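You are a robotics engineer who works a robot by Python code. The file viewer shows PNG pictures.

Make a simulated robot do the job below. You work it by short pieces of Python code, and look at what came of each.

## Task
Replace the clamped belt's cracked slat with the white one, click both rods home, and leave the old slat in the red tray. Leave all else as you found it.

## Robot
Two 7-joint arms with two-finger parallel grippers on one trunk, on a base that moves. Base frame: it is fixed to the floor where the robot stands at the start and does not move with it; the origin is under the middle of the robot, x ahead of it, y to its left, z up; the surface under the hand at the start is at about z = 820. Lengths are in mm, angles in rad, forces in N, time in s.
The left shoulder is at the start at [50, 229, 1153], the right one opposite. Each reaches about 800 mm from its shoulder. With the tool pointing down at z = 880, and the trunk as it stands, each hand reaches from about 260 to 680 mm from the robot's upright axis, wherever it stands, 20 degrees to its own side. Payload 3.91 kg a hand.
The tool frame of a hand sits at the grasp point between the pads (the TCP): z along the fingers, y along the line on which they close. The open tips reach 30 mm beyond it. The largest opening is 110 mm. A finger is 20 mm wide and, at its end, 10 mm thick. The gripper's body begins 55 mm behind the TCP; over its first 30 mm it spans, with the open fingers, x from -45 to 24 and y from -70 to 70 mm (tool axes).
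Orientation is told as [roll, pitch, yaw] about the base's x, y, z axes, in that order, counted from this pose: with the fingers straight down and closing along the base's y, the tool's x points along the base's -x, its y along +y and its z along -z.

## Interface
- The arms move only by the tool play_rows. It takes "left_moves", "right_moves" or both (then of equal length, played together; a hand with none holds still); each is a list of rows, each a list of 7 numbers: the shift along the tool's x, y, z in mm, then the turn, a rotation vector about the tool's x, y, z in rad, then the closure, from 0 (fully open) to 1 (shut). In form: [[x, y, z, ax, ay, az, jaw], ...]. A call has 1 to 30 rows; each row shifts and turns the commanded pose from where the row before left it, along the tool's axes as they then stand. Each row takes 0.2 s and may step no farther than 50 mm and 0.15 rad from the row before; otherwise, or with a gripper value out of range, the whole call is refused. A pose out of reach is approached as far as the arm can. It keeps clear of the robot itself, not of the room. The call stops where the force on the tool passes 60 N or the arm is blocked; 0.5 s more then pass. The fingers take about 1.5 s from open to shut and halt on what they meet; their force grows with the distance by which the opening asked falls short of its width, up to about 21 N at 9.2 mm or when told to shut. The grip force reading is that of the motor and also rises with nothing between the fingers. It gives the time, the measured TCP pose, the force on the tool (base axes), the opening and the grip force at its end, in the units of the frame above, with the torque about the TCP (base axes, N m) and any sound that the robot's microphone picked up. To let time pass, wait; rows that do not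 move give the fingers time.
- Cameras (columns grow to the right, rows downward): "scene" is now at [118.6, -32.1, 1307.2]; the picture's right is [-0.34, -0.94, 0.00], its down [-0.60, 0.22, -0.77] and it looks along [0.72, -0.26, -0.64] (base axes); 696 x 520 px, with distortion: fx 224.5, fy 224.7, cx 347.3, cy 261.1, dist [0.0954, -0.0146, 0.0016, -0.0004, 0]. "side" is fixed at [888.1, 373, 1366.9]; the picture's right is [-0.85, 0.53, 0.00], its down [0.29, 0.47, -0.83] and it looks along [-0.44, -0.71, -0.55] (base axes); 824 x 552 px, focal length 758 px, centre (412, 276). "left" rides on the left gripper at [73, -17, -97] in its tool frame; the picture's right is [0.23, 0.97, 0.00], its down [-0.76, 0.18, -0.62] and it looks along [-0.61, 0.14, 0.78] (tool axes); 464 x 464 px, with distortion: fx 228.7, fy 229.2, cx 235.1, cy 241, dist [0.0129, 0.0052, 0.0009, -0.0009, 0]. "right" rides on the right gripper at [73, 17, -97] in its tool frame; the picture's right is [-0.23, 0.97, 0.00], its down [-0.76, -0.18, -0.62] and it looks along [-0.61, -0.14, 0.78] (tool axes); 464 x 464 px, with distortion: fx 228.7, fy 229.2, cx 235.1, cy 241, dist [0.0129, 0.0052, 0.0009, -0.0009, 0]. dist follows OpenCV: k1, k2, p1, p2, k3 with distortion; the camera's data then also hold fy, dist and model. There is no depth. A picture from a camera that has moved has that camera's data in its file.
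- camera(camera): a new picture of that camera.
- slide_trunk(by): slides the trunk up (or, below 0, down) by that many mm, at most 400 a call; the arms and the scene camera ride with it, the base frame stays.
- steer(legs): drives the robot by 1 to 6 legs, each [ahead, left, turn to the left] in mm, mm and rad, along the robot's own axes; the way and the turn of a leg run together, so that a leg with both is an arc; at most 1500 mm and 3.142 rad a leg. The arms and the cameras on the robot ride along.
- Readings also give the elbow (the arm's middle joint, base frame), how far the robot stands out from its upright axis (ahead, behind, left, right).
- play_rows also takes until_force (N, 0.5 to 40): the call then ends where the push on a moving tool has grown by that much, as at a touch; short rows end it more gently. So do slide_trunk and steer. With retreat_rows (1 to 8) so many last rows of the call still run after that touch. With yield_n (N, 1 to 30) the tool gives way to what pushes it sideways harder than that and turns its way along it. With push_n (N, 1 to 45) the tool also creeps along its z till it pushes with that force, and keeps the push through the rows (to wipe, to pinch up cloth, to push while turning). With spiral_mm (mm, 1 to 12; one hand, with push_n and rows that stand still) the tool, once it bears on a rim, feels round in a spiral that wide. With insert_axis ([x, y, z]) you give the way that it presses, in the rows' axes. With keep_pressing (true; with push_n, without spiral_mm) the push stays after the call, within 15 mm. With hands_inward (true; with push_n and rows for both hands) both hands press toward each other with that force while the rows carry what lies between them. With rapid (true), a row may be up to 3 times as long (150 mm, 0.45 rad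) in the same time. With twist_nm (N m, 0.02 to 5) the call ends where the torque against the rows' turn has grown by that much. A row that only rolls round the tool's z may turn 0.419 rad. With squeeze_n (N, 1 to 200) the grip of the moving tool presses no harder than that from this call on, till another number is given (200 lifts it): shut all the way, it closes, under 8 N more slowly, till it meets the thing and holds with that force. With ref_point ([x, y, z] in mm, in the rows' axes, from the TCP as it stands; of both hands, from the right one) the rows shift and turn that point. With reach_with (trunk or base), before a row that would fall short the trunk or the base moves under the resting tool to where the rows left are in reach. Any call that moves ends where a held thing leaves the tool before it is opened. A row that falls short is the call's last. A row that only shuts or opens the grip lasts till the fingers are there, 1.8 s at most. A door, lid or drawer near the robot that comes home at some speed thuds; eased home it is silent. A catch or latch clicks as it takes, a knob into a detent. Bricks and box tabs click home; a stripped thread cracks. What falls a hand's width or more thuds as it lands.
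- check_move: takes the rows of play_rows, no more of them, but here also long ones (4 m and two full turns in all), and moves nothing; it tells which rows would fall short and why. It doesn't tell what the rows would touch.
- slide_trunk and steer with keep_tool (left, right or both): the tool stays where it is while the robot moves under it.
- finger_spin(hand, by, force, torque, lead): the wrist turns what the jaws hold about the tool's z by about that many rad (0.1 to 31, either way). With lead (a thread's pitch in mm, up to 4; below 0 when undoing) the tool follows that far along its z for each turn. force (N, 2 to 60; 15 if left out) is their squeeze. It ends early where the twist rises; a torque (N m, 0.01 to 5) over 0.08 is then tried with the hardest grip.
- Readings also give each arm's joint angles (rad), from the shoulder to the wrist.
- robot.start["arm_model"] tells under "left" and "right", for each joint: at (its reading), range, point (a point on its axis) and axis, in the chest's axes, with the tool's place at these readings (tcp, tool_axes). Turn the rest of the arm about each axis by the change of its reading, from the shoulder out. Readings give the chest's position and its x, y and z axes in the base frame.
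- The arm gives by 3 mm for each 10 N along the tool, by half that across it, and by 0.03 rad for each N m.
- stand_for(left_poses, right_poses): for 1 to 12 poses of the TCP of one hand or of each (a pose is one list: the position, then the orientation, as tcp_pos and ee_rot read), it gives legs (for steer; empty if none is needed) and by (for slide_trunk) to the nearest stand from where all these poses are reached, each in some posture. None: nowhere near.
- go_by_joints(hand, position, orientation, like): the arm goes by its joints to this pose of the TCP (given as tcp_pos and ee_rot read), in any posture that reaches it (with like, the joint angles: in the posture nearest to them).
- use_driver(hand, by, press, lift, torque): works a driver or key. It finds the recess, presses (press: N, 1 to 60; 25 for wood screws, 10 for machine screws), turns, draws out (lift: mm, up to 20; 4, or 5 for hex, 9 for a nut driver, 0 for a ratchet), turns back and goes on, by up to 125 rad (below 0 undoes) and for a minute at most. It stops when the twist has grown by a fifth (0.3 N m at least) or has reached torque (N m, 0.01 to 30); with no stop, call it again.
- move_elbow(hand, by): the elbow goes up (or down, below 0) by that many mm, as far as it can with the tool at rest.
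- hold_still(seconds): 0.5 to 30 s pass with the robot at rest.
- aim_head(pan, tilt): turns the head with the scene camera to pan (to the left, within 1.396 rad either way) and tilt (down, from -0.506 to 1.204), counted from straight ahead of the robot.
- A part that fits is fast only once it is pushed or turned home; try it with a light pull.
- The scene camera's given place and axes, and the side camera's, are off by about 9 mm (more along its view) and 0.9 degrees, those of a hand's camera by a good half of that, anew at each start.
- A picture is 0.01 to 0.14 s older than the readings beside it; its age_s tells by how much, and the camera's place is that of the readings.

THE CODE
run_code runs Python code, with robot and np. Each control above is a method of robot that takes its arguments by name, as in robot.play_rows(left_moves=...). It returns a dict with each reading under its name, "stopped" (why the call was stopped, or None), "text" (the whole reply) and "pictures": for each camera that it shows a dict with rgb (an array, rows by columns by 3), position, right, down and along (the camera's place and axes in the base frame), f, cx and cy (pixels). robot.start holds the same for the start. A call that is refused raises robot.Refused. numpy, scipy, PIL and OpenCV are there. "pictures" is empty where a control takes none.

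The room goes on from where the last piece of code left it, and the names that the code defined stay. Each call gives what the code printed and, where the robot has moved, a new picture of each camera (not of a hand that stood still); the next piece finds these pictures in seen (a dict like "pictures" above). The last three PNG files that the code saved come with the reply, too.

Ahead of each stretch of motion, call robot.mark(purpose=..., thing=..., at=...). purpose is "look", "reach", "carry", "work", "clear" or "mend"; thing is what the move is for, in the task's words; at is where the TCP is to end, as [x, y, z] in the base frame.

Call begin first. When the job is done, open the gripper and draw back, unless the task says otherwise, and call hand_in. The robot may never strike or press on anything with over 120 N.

Request:
begin()

```text
The code runs in /workdir/runs/start0.
clock: 0.0
left_tcp_pos: [476.6, 59.9, 1029.1]
left_ee_rot: [-0.001, 0.0, 0.0]
left_ft_force: [-0.1, 0.0, 0.4]
left_wrist_torque: [0.02, 0.01, 0.01]
left_grip_width: 109.9
left_grip_force: 0.0
left_joint angles: [1.466, 0.344, -1.216, 1.55, -1.681, 1.885, -1.97]
left_elbow: [346.4, 316.3, 1128.0]
right_tcp_pos: [324.7, -355.2, 1058.1]
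right_ee_rot: [-0.001, -0.001, 0.001]
right_ft_force: [-0.2, 0.3, 0.2]
right_wrist_torque: [-0.01, -0.01, 0.04]
right_grip_width: 109.8
right_grip_force: 0.0
right_joint angles: [-0.086, 1.831, 0.298, 2.189, -1.239, 1.587, -2.471]
right_elbow: [76.1, -525.7, 1233.5]
trunk travel left (down, up): [-373.0, 130.0]
robot x, y, heading: [-0.8, 1.0, -0.002]
stands out: [522.0, 295.0, 384.0, 597.0]
chest position: [0.9, 0.0, 1152.6]
chest axes: [[1.0, 0.0, 0.0], [0.0, 1.0, 0.0], [0.0, 0.0, 1.0]]
head pan, tilt: [-0.346, 0.696]
at 0 s; pictures: scene, right, left, side
```

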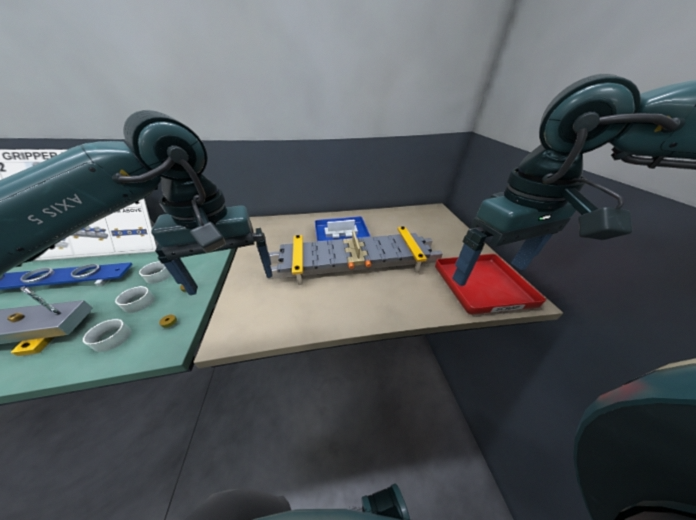

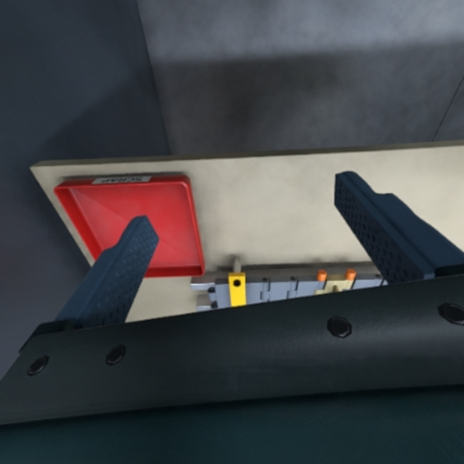

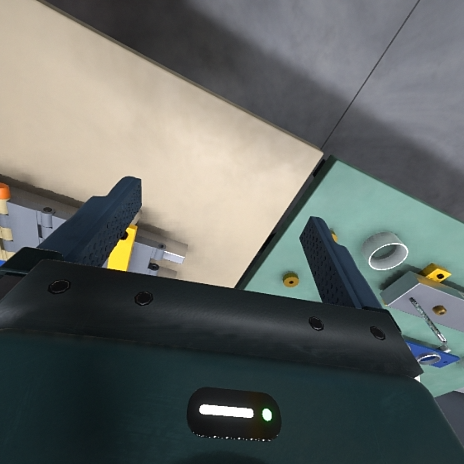

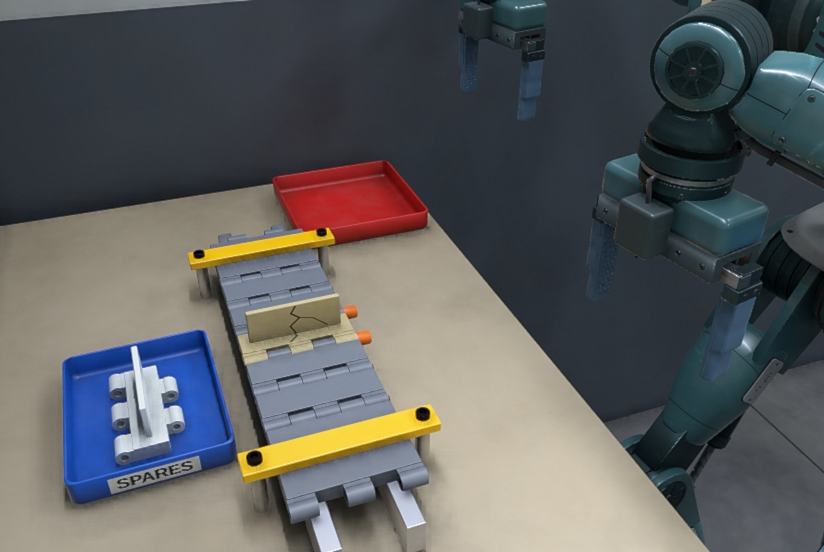

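```python
from PIL import Image
import cv2
print(robot.start.keys())
P=robot.start['pictures']
for k,v in P.items():
    print(k,{a:(b if a!='rgb' else b.shape) for a,b in v.items()})
def crop(p,box,s,name):
    im=Image.fromarray(p['rgb'] if isinstance(p,dict) else p).crop(box)
    im=im.resize((int(im.width*s),int(im.height*s)),Image.BICUBIC); im.save(name)
crop(P['side'],(200,260,420,400),5,'a.png')
crop(P['side'],(50,320,250,510),5,'b.png')
crop(P['scene'],(260,200,460,300),6,'c.png')
print(robot.start['arm_model'])
```

```text
dict_keys(['stopped', 'text', 'clock', 'left_tcp_pos', 'left_ee_rot', 'left_ft_force', 'left_wrist_torque', 'left_grip_width', 'left_grip_force', 'left_joint angles', 'left_elbow', 'right_tcp_pos', 'right_ee_rot', 'right_ft_force', 'right_wrist_torque', 'right_grip_width', 'right_grip_force', 'right_joint angles', 'right_elbow', 'trunk travel left (down, up)', 'robot x, y, heading', 'stands out', 'chest position', 'chest axes', 'head pan, tilt', 'pictures', 'arm_model'])
scene {'position': array([ 118.6,  -32.1, 1307.2]), 'right': array([-0.339 , -0.9408,  0.    ]), 'down': array([-0.6031,  0.2173, -0.7675]), 'along': array([ 0.722 , -0.2602, -0.6411]), 'f': 224.5, 'cx': 347.3, 'cy': 261.1, 'fy': 224.7, 'dist': array([ 0.0954, -0.0146,  0.0016, -0.0004,  0.    ]), 'model': 'radial', 'age_s': 0.021, 'rgb': (520, 696, 3)}
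right {'position': array([ 251. , -338. , 1153.9]), 'right': array([ 2.274e-01,  9.738e-01, -8.000e-04]), 'down': array([ 0.7613, -0.1773,  0.6237]), 'along': array([ 0.6072, -0.1424, -0.7817]), 'f': 228.7, 'cx': 235.1, 'cy': 241.0, 'fy': 229.2, 'dist': array([ 0.0129,  0.0052,  0.0009, -0.0009,  0.    ]), 'model': 'radial', 'age_s': 0.022, 'rgb': (464, 464, 3)}
left {'position': array([ 404.2,   42.3, 1127.6]), 'right': array([-2.278e-01,  9.738e-01,  3.000e-04]), 'down': array([0.7619, 0.178 , 0.6228]), 'along': array([ 0.6064,  0.1421, -0.7824]), 'f': 228.7, 'cx': 235.1, 'cy': 241.0, 'fy': 229.2, 'dist': array([ 0.0129,  0.0052,  0.0009, -0.0009,  0.    ]), 'model': 'radial', 'age_s': 0.031, 'rgb': (464, 464, 3)}
side {'position': array([ 888.1,  373. , 1366.9]), 'right': array([-0.8508,  0.5254,  0.    ]), 'down': array([ 0.2905,  0.4704, -0.8333]), 'along': array([-0.4378, -0.709 , -0.5529]), 'f': 758.3, 'cx': 412.0, 'cy': 276.0, 'age_s': 0.116, 'rgb': (552, 824, 3)}
{'left': {'at': [1.46643, 0.344, -1.21684, 1.55055, -1.68058, 1.88565, -1.96995], 'range': [[-1.15192, 2.96706], [-0.40143, 2.56563], [-2.56563, 2.56563], [0.03491, 2.51327], [-2.86234, 2.86234], [-2.00713, 2.00713], [-3.00197, 3.00197]], 'point': [[50.0, 164.6, 0.0], [50.0, 229.0, 0.0], [137.1, 260.4, -9.1], [347.3, 315.9, -24.2], [401.3, 238.9, 3.5], [476.7, 60.2, 66.7], [476.7, 60.2, 11.7]], 'axis': [[0.0, -1.0, 0.0], [0.1042, 0.0, 0.9946], [-0.9363, -0.3372, 0.0981], [0.0185, -0.3263, -0.9451], [-0.3696, 0.8761, -0.3097], [0.9214, 0.3887, -0.0003], [0.0003, 0.0, 1.0]], 'slides': [False, False, False, False, False, False, False], 'tcp': [476.7, 60.1, -123.3], 'tool_axes': [[-1.0, 0.0, 0.0003], [0.0, 1.0, 0.0], [-0.0003, 0.0, -1.0]]}, 'right': {'at': [-0.08604, 1.83137, 0.29915, 2.18777, -1.23883, 1.58668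, -2.47086], 'range': [[-1.15192, 2.96706], [-0.40143, 2.56563], [-2.56563, 2.56563], [0.03491, 2.51327], [-2.86234, 2.86234], [-2.00713, 2.00713], [-3.00197, 3.00197]], 'point': [[50.0, -164.6, 0.0], [50.0, -229.0, 0.0], [52.1, -318.9, 23.9], [76.4, -527.0, 83.6], [163.3, -482.3, 91.6], [323.2, -355.6, 94.9], [323.2, -355.6, 39.9]], 'axis': [[0.0, -1.0, 0.0], [-0.9963, 0.0, 0.086], [0.0221, -0.9663, 0.2566], [-0.2142, 0.2461, 0.9453], [0.7837, 0.621, 0.0159], [-0.6211, 0.7837, 0.0], [0.0, 0.0, -1.0]], 'slides': [False, False, False, False, False, False, False], 'tcp': [323.1, -355.6, -95.1], 'tool_axes': [[-1.0, 0.0005, 0.0], [0.0005, 1.0, 0.0], [0.0, 0.0, -1.0]]}}
at 0 s; pictures: a.png, b.png, c.png
```

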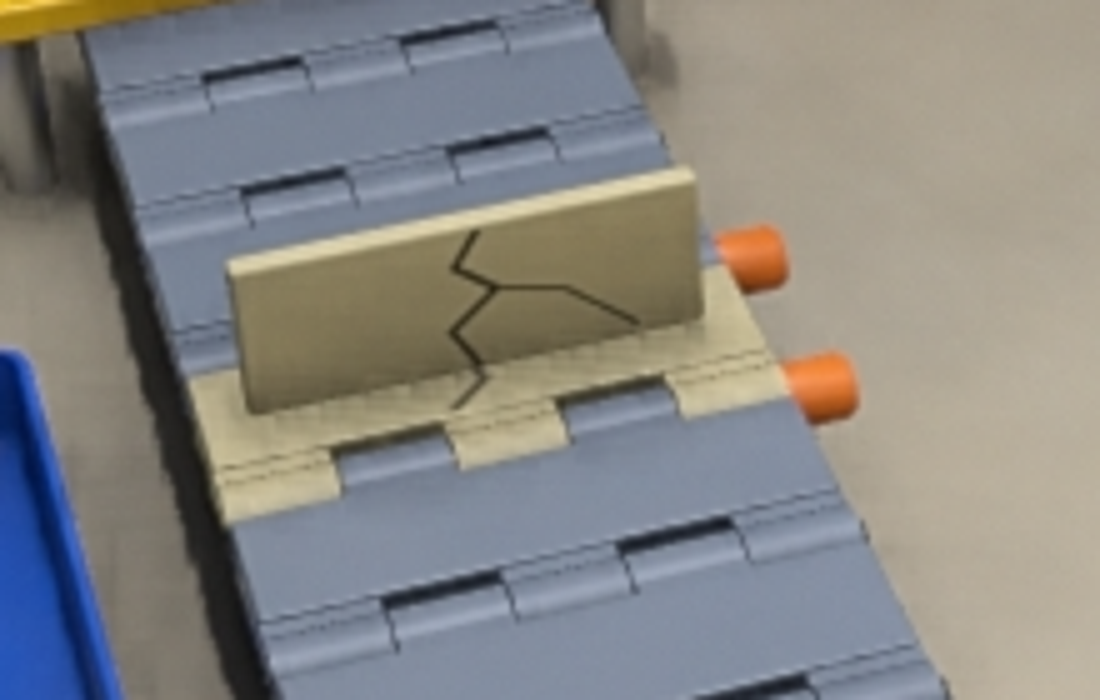

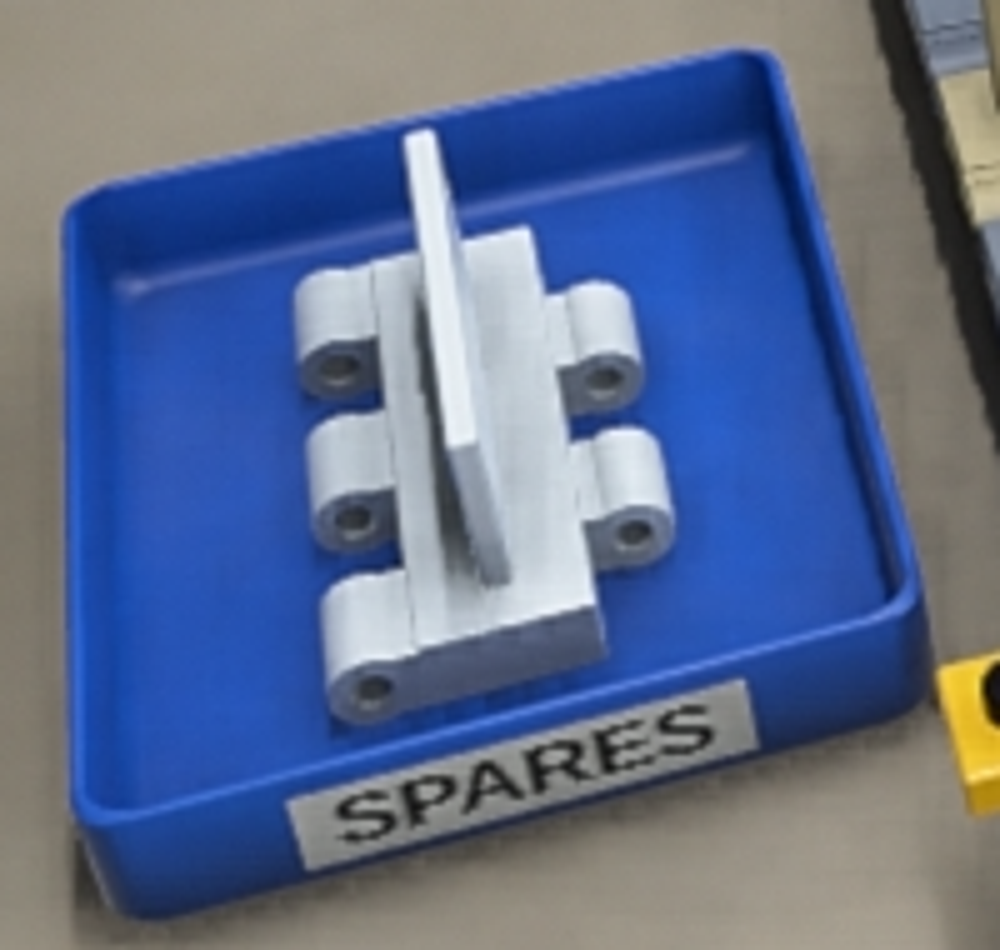

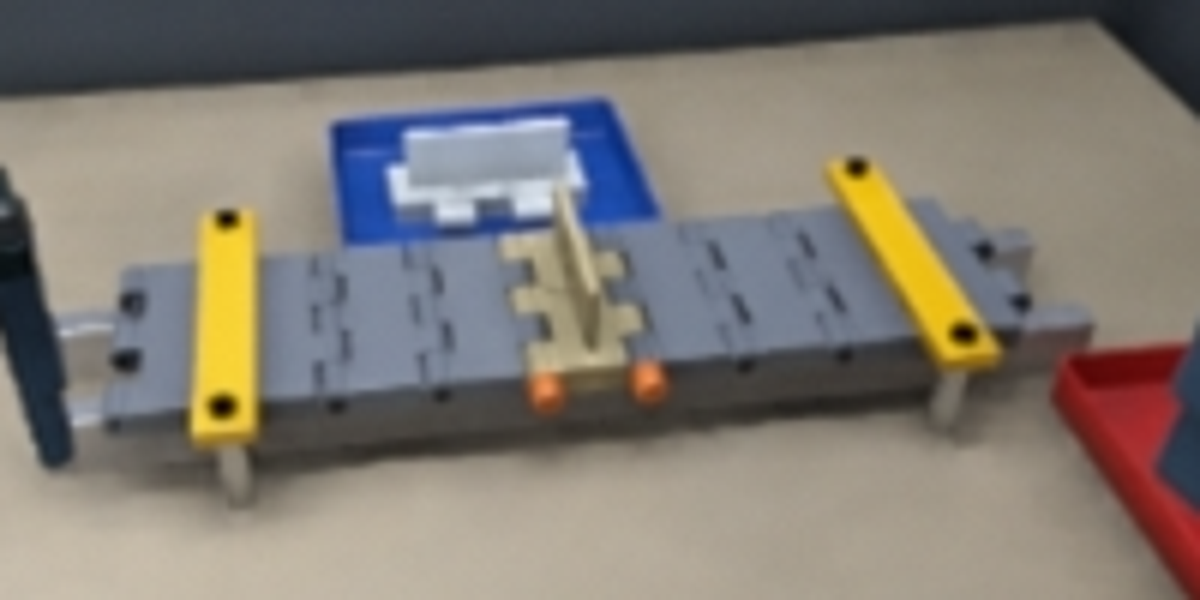

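```python
from PIL import ImageDraw
def cropg(p,box,s,name,step=10,pts=None):
    im=Image.fromarray(p['rgb'] if isinstance(p,dict) else p).crop(box)
    im=im.resize((int(im.width*s),int(im.height*s)),Image.BICUBIC)
    d=ImageDraw.Draw(im)
    for x in range((box[0]//step+1)*step,box[2],step):
        X=(x-box[0]+.5)*s; d.line([X,0,X,8],fill=(255,255,0)); d.text((X-8,9),str(x),fill=(255,255,0))
    for y in range((box[1]//step+1)*step,box[3],step):
        Y=(y-box[1]+.5)*s; d.line([0,Y,8,Y],fill=(255,255,0)); d.text((10,Y-5),str(y),fill=(255,255,0))
    if pts is not None:
        for u,v in pts:
            X=(u-box[0]+.5)*s;Y=(v-box[1]+.5)*s
            d.line([X-4,Y,X+4,Y],fill=(0,255,0)); d.line([X,Y-4,X,Y+4],fill=(0,255,0))
    im.save(name)
def K(p): return np.array([[p['f'],0,p['cx']],[0,p.get('fy',p['f']),p['cy']],[0,0,1.]])
def D(p): return np.array(p.get('dist',np.zeros(5)),float)
def RC(p): return np.array([p['right'],p['down'],p['along']],float)
def ray(p,uv):
    n=cv2.undistortPoints(np.array([[uv]],float),K(p),D(p))[0,0]
    d=RC(p).T@np.array([n[0],n[1],1]); return np.array(p['position'],float),d/np.linalg.norm(d)
def proj(p,X):
    X=np.atleast_2d(np.array(X,float)); c=(X-p['position'])@RC(p).T
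    return cv2.projectPoints(c,np.zeros(3),np.zeros(3),K(p),D(p))[0][:,0]
def onz(p,uv,z):
    o,d=ray(p,uv); return o+d*(z-o[2])/d[2]
def tri(obs):
    A=np.zeros((3,3));b=np.zeros(3);rs=[ray(p,uv) for p,uv in obs]
    for o,d in rs:
        M=np.eye(3)-np.outer(d,d);A+=M;b+=M@o
    X=np.linalg.solve(A,b)
    return X,[float(np.round(np.linalg.norm(np.cross(X-o,d)),1)) for o,d in rs]
np.set_printoptions(precision=2,suppress=True)
cropg(P['right'],(180,240,400,330),5,'a.png')
cropg(P['left'],(0,170,200,290),5,'b.png')
cropg(P['side'],(170,200,460,552),3,'c.png',20)
```

```text
at 0 s; pictures: a.png, b.png, c.png
```

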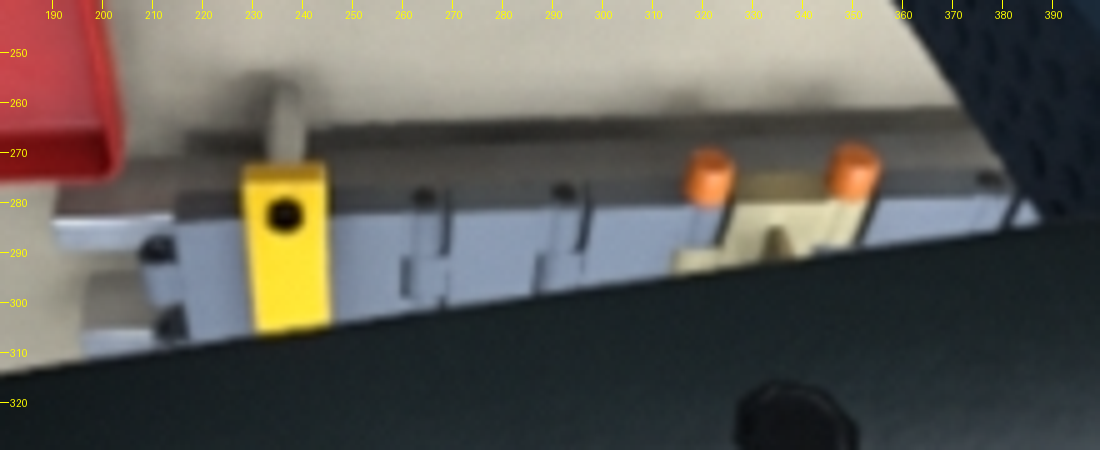

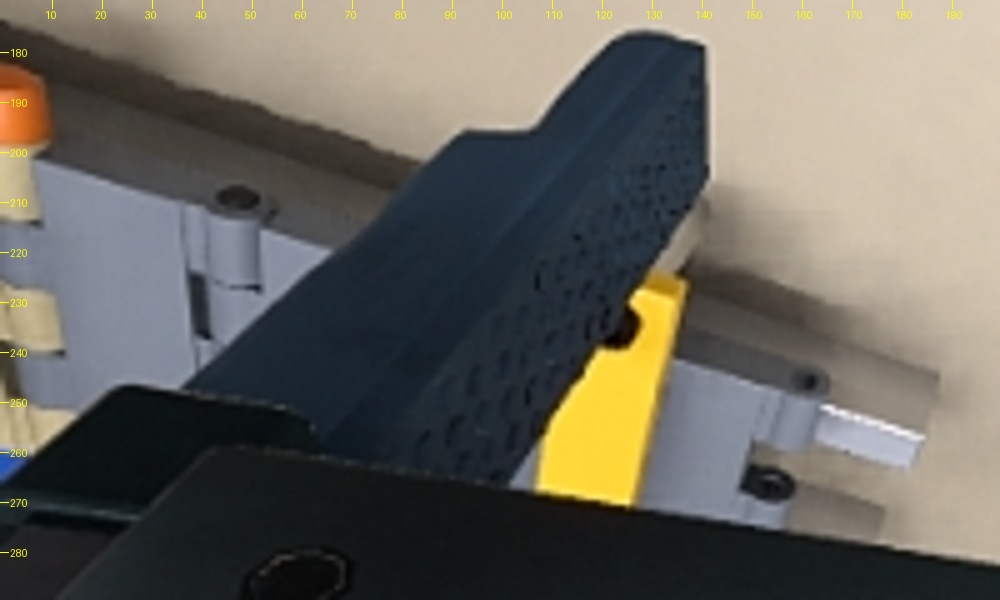

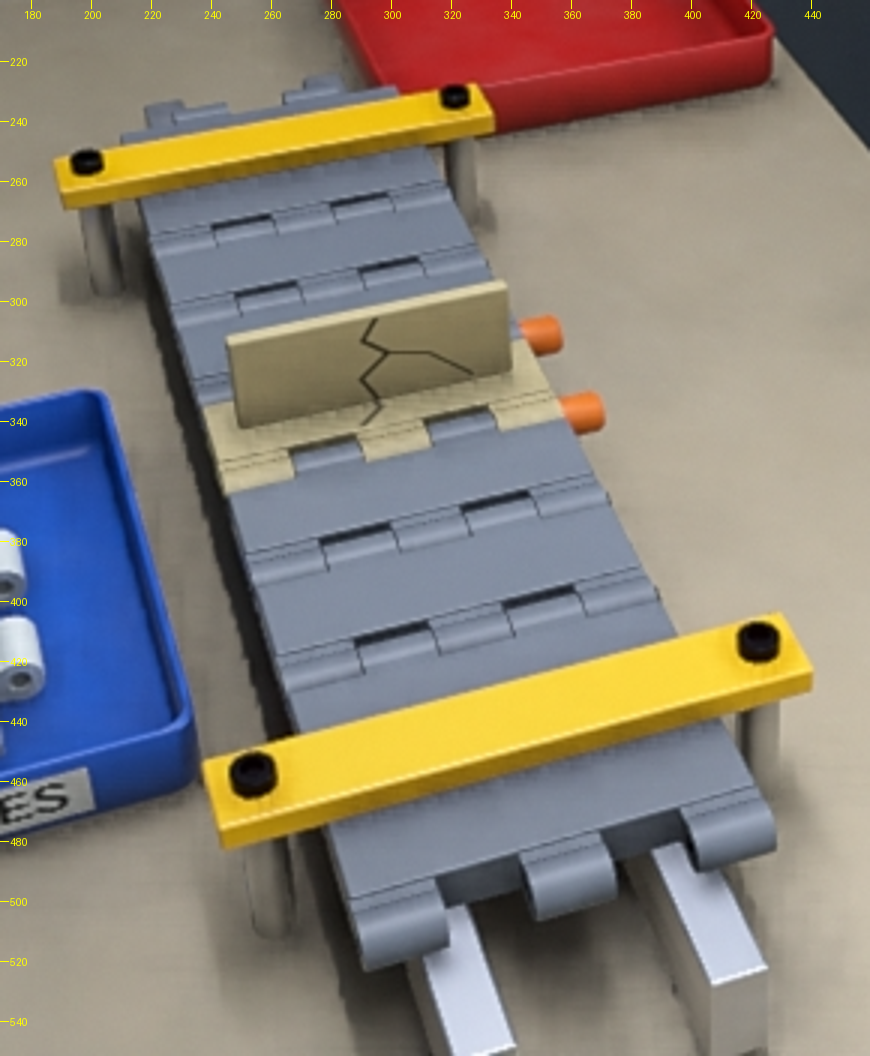

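```python
S,Sc,Rr,Ll=P['side'],P['scene'],P['right'],P['left']
def sc(x,y): return (260+x/6-.5,200+y/6-.5)
pts={
'boltRN':[(S,(321,230.5)),(Sc,sc(964,331)),(Rr,(236.5,282.8))],
'boltRF':[(S,(198.3,252)),(Sc,sc(857,165))],
'boltLN':[(S,(422.5,411.5)),(Sc,sc(222,403)),(Ll,(123,235))],
'boltLF':[(S,(253.7,455.5)),(Sc,sc(227,216))],
'headR':[(S,(350.5,311.3)),(Sc,sc(649,381)),(Rr,(321.5,275))],
'headL':[(S,(364.3,337)),(Sc,sc(546,392)),(Rr,(350.3,274))],
'finN':[(S,(337.6,294.2)),(Sc,sc(592,292))],
'finF':[(S,(245.7,312.6)),(Sc,sc(561,188))],
'spL':[(S,(142,408)),(Sc,sc(406,133))],
'spR':[(S,(133.5,346)),(Sc,sc(568,121))],
}
T={}
for k,o in pts.items():
    T[k],e=tri(o); print(k,T[k],e)
print(T['boltLN']-T['boltRN'],T['boltLF']-T['boltRF'],T['boltLF']-T['boltLN'],T['boltRF']-T['boltRN'])
for n,uv in dict(a=(273,178),b=(386,160),c=(428,210)).items(): print(onz(S,uv,845))
for uv in [(436,260),(496,254),(545,301),(467,307)]: print(onz(Sc,uv,845))
for uv in [(195,364),(562,313),(442,204),(240,218)]: print('table',onz(Sc,uv,820))
```

```text
boltRN [ 545.75 -408.17  885.51] [8.1, 8.9, 4.7]
boltRF [ 696.95 -442.28  883.64] [7.9, 7.9]
boltLN [615.13 -57.5  885.45] [5.3, 3.3, 2.4]
boltLF [766.76 -85.73 887.83] [5.4, 5.4]
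headR [ 584.26 -257.76  865.03] [7.5, 8.0, 3.6]
headL [ 594.01 -206.99  865.01] [6.6, 7.1, 3.0]
finN [ 608.1  -239.05  906.61] [6.4, 6.4]
finF [ 703.49 -259.63  905.87] [5.9, 5.9]
spL [ 830.61 -205.61  880.17] [7.3, 7.3]
spR [ 812.55 -305.67  878.39] [7.8, 7.8]
[ 69.38 350.67  -0.06] [ 69.81 356.55   4.2 ] [151.63 -28.23   2.38] [151.2  -34.12  -1.87]
[ 513.69 -642.3   845.  ]
[ 332.29 -607.15  845.  ]
[ 365.48 -429.73  845.  ]
[ 548.68 -487.62  845.  ]
[ 511.   -682.55  845.  ]
[ 323.13 -636.54  845.  ]
[ 367.21 -442.96  845.  ]
table [458.11 187.68 820.  ]
table [ 293.67 -669.75  820.  ]
table [ 911.96 -794.24  820.  ]
table [1092.88  103.62  820.  ]
at 0 s; pictures: none, as the robot has not moved
```

```python
def ony(p,uv,y):
    o,d=ray(p,uv); return o+d*(y-o[1])/d[1]
for uv in [(760,280),(700,340),(680,370),(660,410),(640,450),(622,447),(665,495),(690,540)]:
    print(uv,ony(S,uv,0),ony(S,uv,-70),ony(S,uv,70))
print('scene',[onz(Sc,uv,z) for uv,z in [((385,490),300),((385,490),500),((235,490),200),((235,490),0)]])
cropg(S,(560,180,824,552),3,'a.png',20)
cropg(S,(430,0,580,140),6,'b.png',10)
cropg(Sc,(140,190,570,310),3,'c.png',20)
```

```text
(760, 280) [225.52  -0.   920.25] [101.18 -70.   836.43] [ 349.86   70.   1004.07]
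(700, 340) [303.36   0.   872.03] [193.63 -70.   779.16] [413.1  70.  964.9]
(680, 370) [324.61   0.   840.53] [218.86 -70.   741.75] [430.36  70.   939.31]
(660, 410) [342.03   0.   791.72] [239.55 -70.   683.78] [444.51  70.   899.66]
(640, 450) [360.32   0.   740.49] [261.27 -70.   622.94] [459.37  70.   858.05]
(622, 447) [392.39   0.   762.81] [299.36 -70.   649.44] [485.42  70.   876.18]
(665, 495) [290.17   0.   622.91] [177.96 -70.   483.29] [402.38  70.   762.53]
(690, 540) [202.03   0.   475.15] [ 73.28 -70.   307.8 ] [330.78  70.   642.51]
scene [array([ 192.33, -181.13,  300.  ]), array([ 177.69, -151.54,  500.  ]), array([375.15, 273.12, 200.  ]), array([421.5 , 328.25,   0.  ])]
at 0 s; pictures: a.png, b.png, c.png
```

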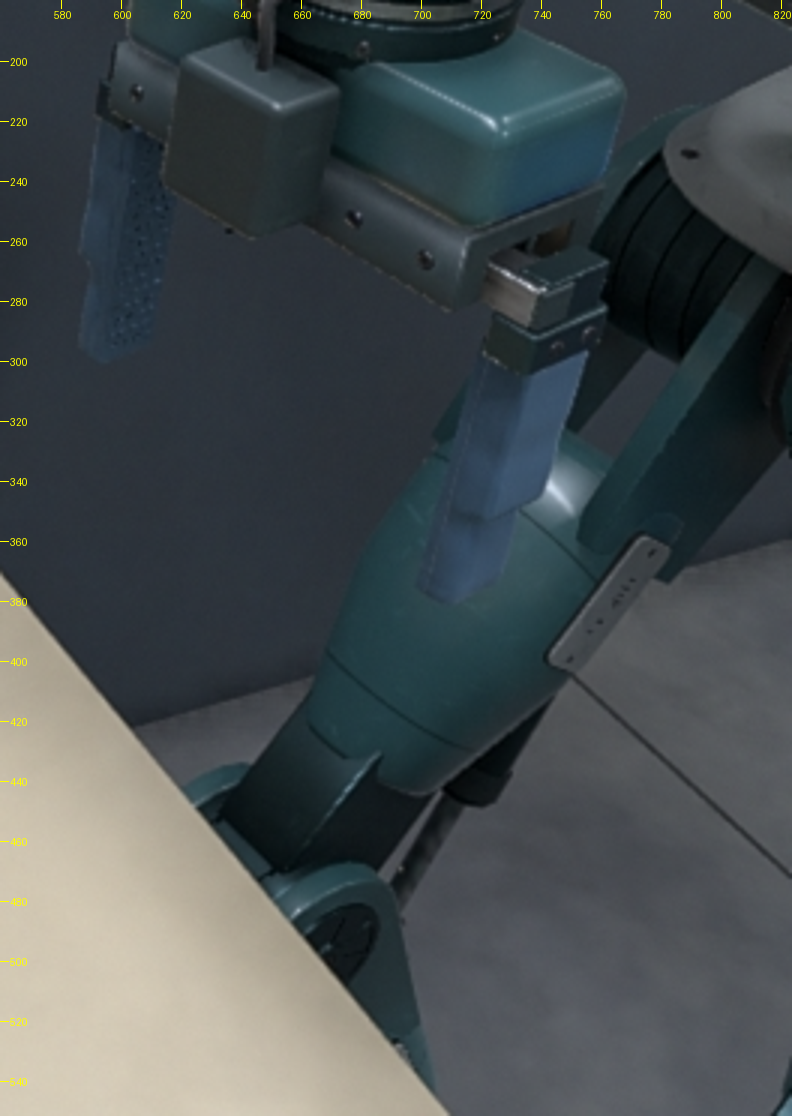

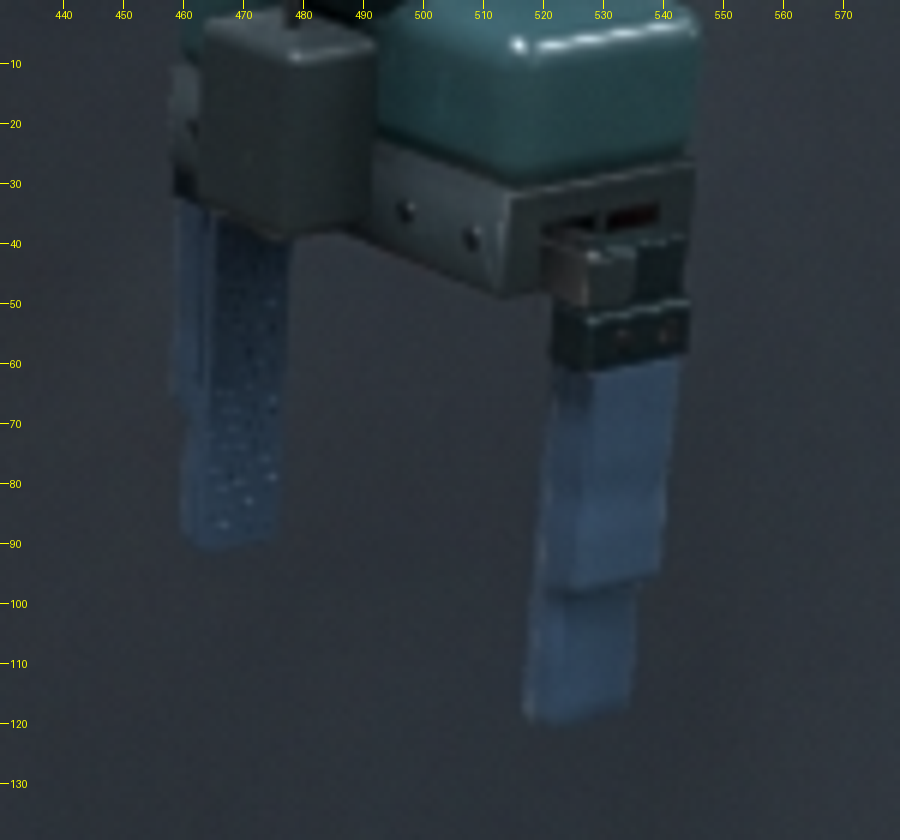

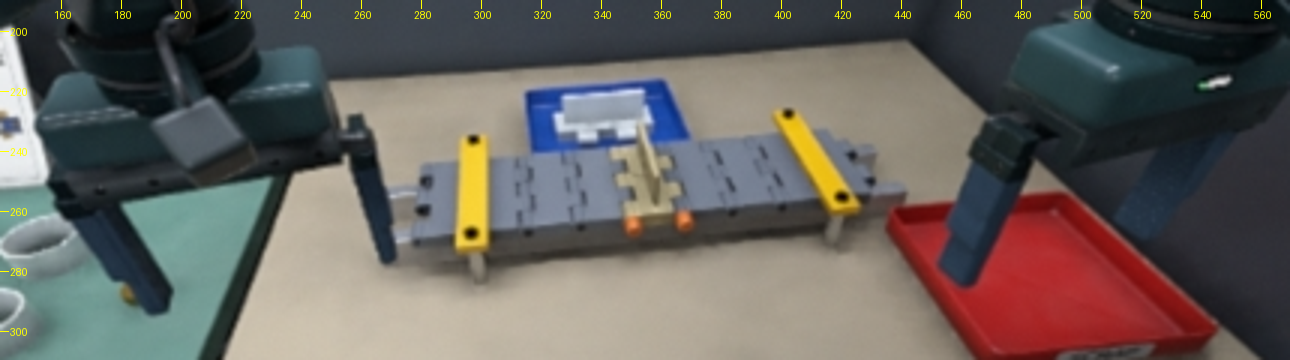

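```python
from scipy.spatial.transform import Rotation as Rot
from scipy.optimize import least_squares
R0=np.diag([-1.,1,-1])
def Rtool(rpy): return Rot.from_euler('xyz',rpy).as_matrix()@R0
def rpy_of(R): return Rot.from_matrix(R@R0.T).as_euler('xyz')
st=robot.start
for h in ['left','right']:
    p=np.array(st[h+'_tcp_pos']);R=Rtool(st[h+'_ee_rot'])
    tips=[p+R@np.array([x,y,30]) for y in (-65,-55,55,65) for x in (-10,10)]
    print(h,'side',proj(S,tips).round(1).tolist())
    print(h,'scene',proj(Sc,tips).round(1).tolist())
    print(h,'own',proj(P[h],tips).round(1).tolist())
    print(R.T@(P[h]['position']-p), RC(P[h])@R)
    cropg(P[h],(60,150,440,340),3.5,h+'.png',20,proj(P[h],tips))
```

```text
left side [[579.5, 290.0], [596.9, 283.1], [587.5, 295.7], [605.1, 288.7], [689.8, 368.4], [708.2, 359.2], [700.6, 376.0], [719.0, 366.6]]
left scene [[272.6, 271.3], [273.6, 277.8], [267.4, 272.4], [268.2, 279.1], [203.3, 286.7], [201.9, 294.5], [196.8, 288.2], [195.1, 296.1]]
left own [[131.2, 200.0], [129.5, 169.5], [147.8, 203.2], [147.6, 173.4], [308.9, 234.8], [321.9, 210.8], [322.0, 237.4], [336.0, 213.8]]
[ 72.4  -17.7  -98.48] [[ 0.23  0.97 -0.  ]
 [-0.76  0.18 -0.62]
 [-0.61  0.14  0.78]]
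right side [[453.3, 83.7], [465.8, 80.9], [457.6, 85.9], [470.2, 83.1], [509.9, 112.9], [523.1, 109.6], [515.1, 115.6], [528.3, 112.3]]
right scene [[503.5, 261.0], [513.3, 267.7], [499.1, 262.1], [508.7, 268.9], [448.4, 275.7], [456.5, 283.4], [443.6, 277.0], [451.5, 284.8]]
right own [[148.2, 241.0], [134.0, 217.4], [161.5, 238.4], [148.3, 214.4], [324.1, 206.7], [324.4, 177.0], [340.7, 203.5], [342.6, 173.1]]
[ 73.59  17.18 -95.89] [[-0.23  0.97  0.  ]
 [-0.76 -0.18 -0.62]
 [-0.61 -0.14  0.78]]
at 0 s; pictures: left.png, right.png
```

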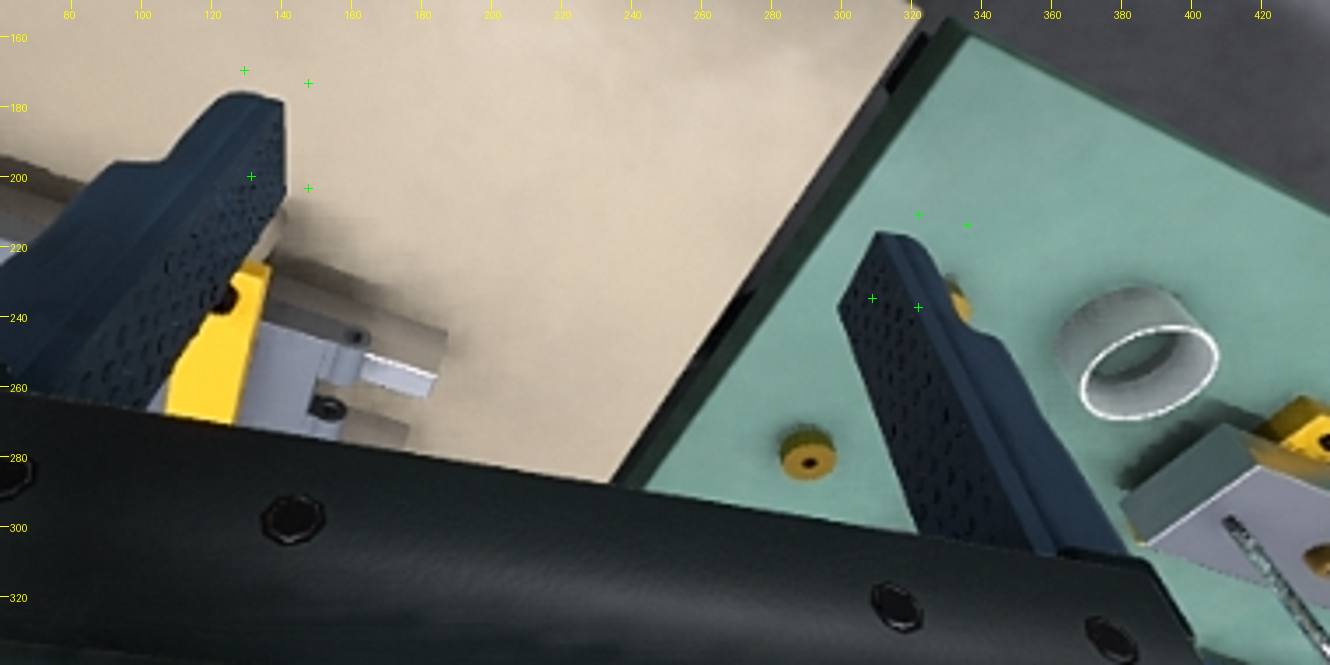

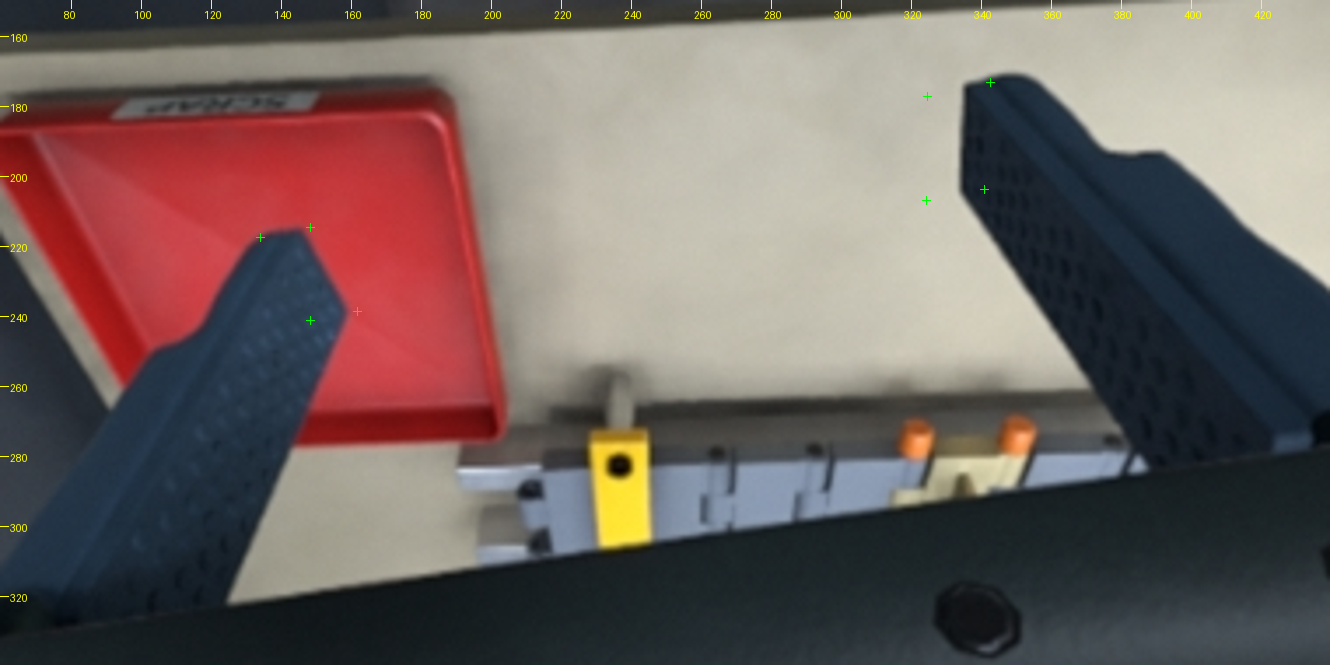

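```python
def tiles(items,name,half=16,s=10,cols=4,gain=1.0,gamma=1.0):
    # items: (pic,(u,v),label,[extra pts])
    n=len(items);rows=(n+cols-1)//cols;w=2*half*s
    out=Image.new('RGB',(cols*w,rows*w))
    for i,it in enumerate(items):
        p,(u,v),lab=it[:3]
        x0,y0=int(round(u))-half,int(round(v))-half
        a=np.clip(255*(p['rgb']/255.*gain)**gamma,0,255).astype(np.uint8)
        im=Image.fromarray(a).crop((x0,y0,x0+2*half,y0+2*half)).resize((w,w),Image.BICUBIC)
        d=ImageDraw.Draw(im)
        for j,(uu,vv) in enumerate([(u,v)]+(list(it[3]) if len(it)>3 else [])):
            X=(uu-x0+.5)*s;Y=(vv-y0+.5)*s;c=(255,0,0) if j==0 else (0,255,0)
            d.line([X-6,Y,X+6,Y],fill=c);d.line([X,Y-6,X,Y+6],fill=c)
        d.text((4,4),'%s %.1f,%.1f'%(lab,u,v),fill=(255,255,0)); d.rectangle([0,0,w-1,w-1],outline=(255,255,255))
        out.paste(im,((i%cols)*w,(i//cols)*w))
    out.save(name)
def avgpic(cam,n=6):
    ps=[robot.camera(camera=cam)['pictures'][cam] for _ in range(n)]
    q=dict(ps[-1]);q['rgb']=np.mean([p['rgb'].astype(float) for p in ps],0).round().astype(np.uint8);q['diff']=np.abs(ps[0]['rgb'].astype(float)-ps[-1]['rgb']).mean();return q
r=robot.camera(camera='left');print(r.keys(),r['text'],np.abs(r['pictures']['left']['rgb'].astype(float)-Ll['rgb']).mean())
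tl={'t-+':(140.6,178.8),'t--':(141.3,205),'t++':(310.3,215.8),'t+-':(299,237.5),'s-2':(59.5,286),'s-1':(143.5,297.8),'s+1':(316,323),'s+2':(377.5,333)}
tr={'t-+':(146,215),'t--':(158.7,239),'t++':(335.3,174),'t+-':(334.3,204),'s-2':(38,365),'s-1':(115.5,354.5),'s+1':(339,326.5),'s+2':(452,313)}
tiles([(Ll,uv,k) for k,uv in tl.items()],'a.png',gamma=.6)
tiles([(Rr,uv,k) for k,uv in tr.items()],'b.png',gamma=.6)
tiles([(S,(596,300),'L-'),(S,(707,381),'L+'),(S,(464,91),'R-'),(S,(523,120),'R+'),(Sc,(269,277),'L-'),(Sc,(192,293),'L+'),(Sc,(518,268),'R-'),(Sc,(461,284),'R+')],'c.png',gamma=.6)
```

```text
dict_keys(['stopped', 'text', 'taken', 'pictures']) taken 2.885094629409433
at 0 s; pictures: a.png, b.png, c.png
```

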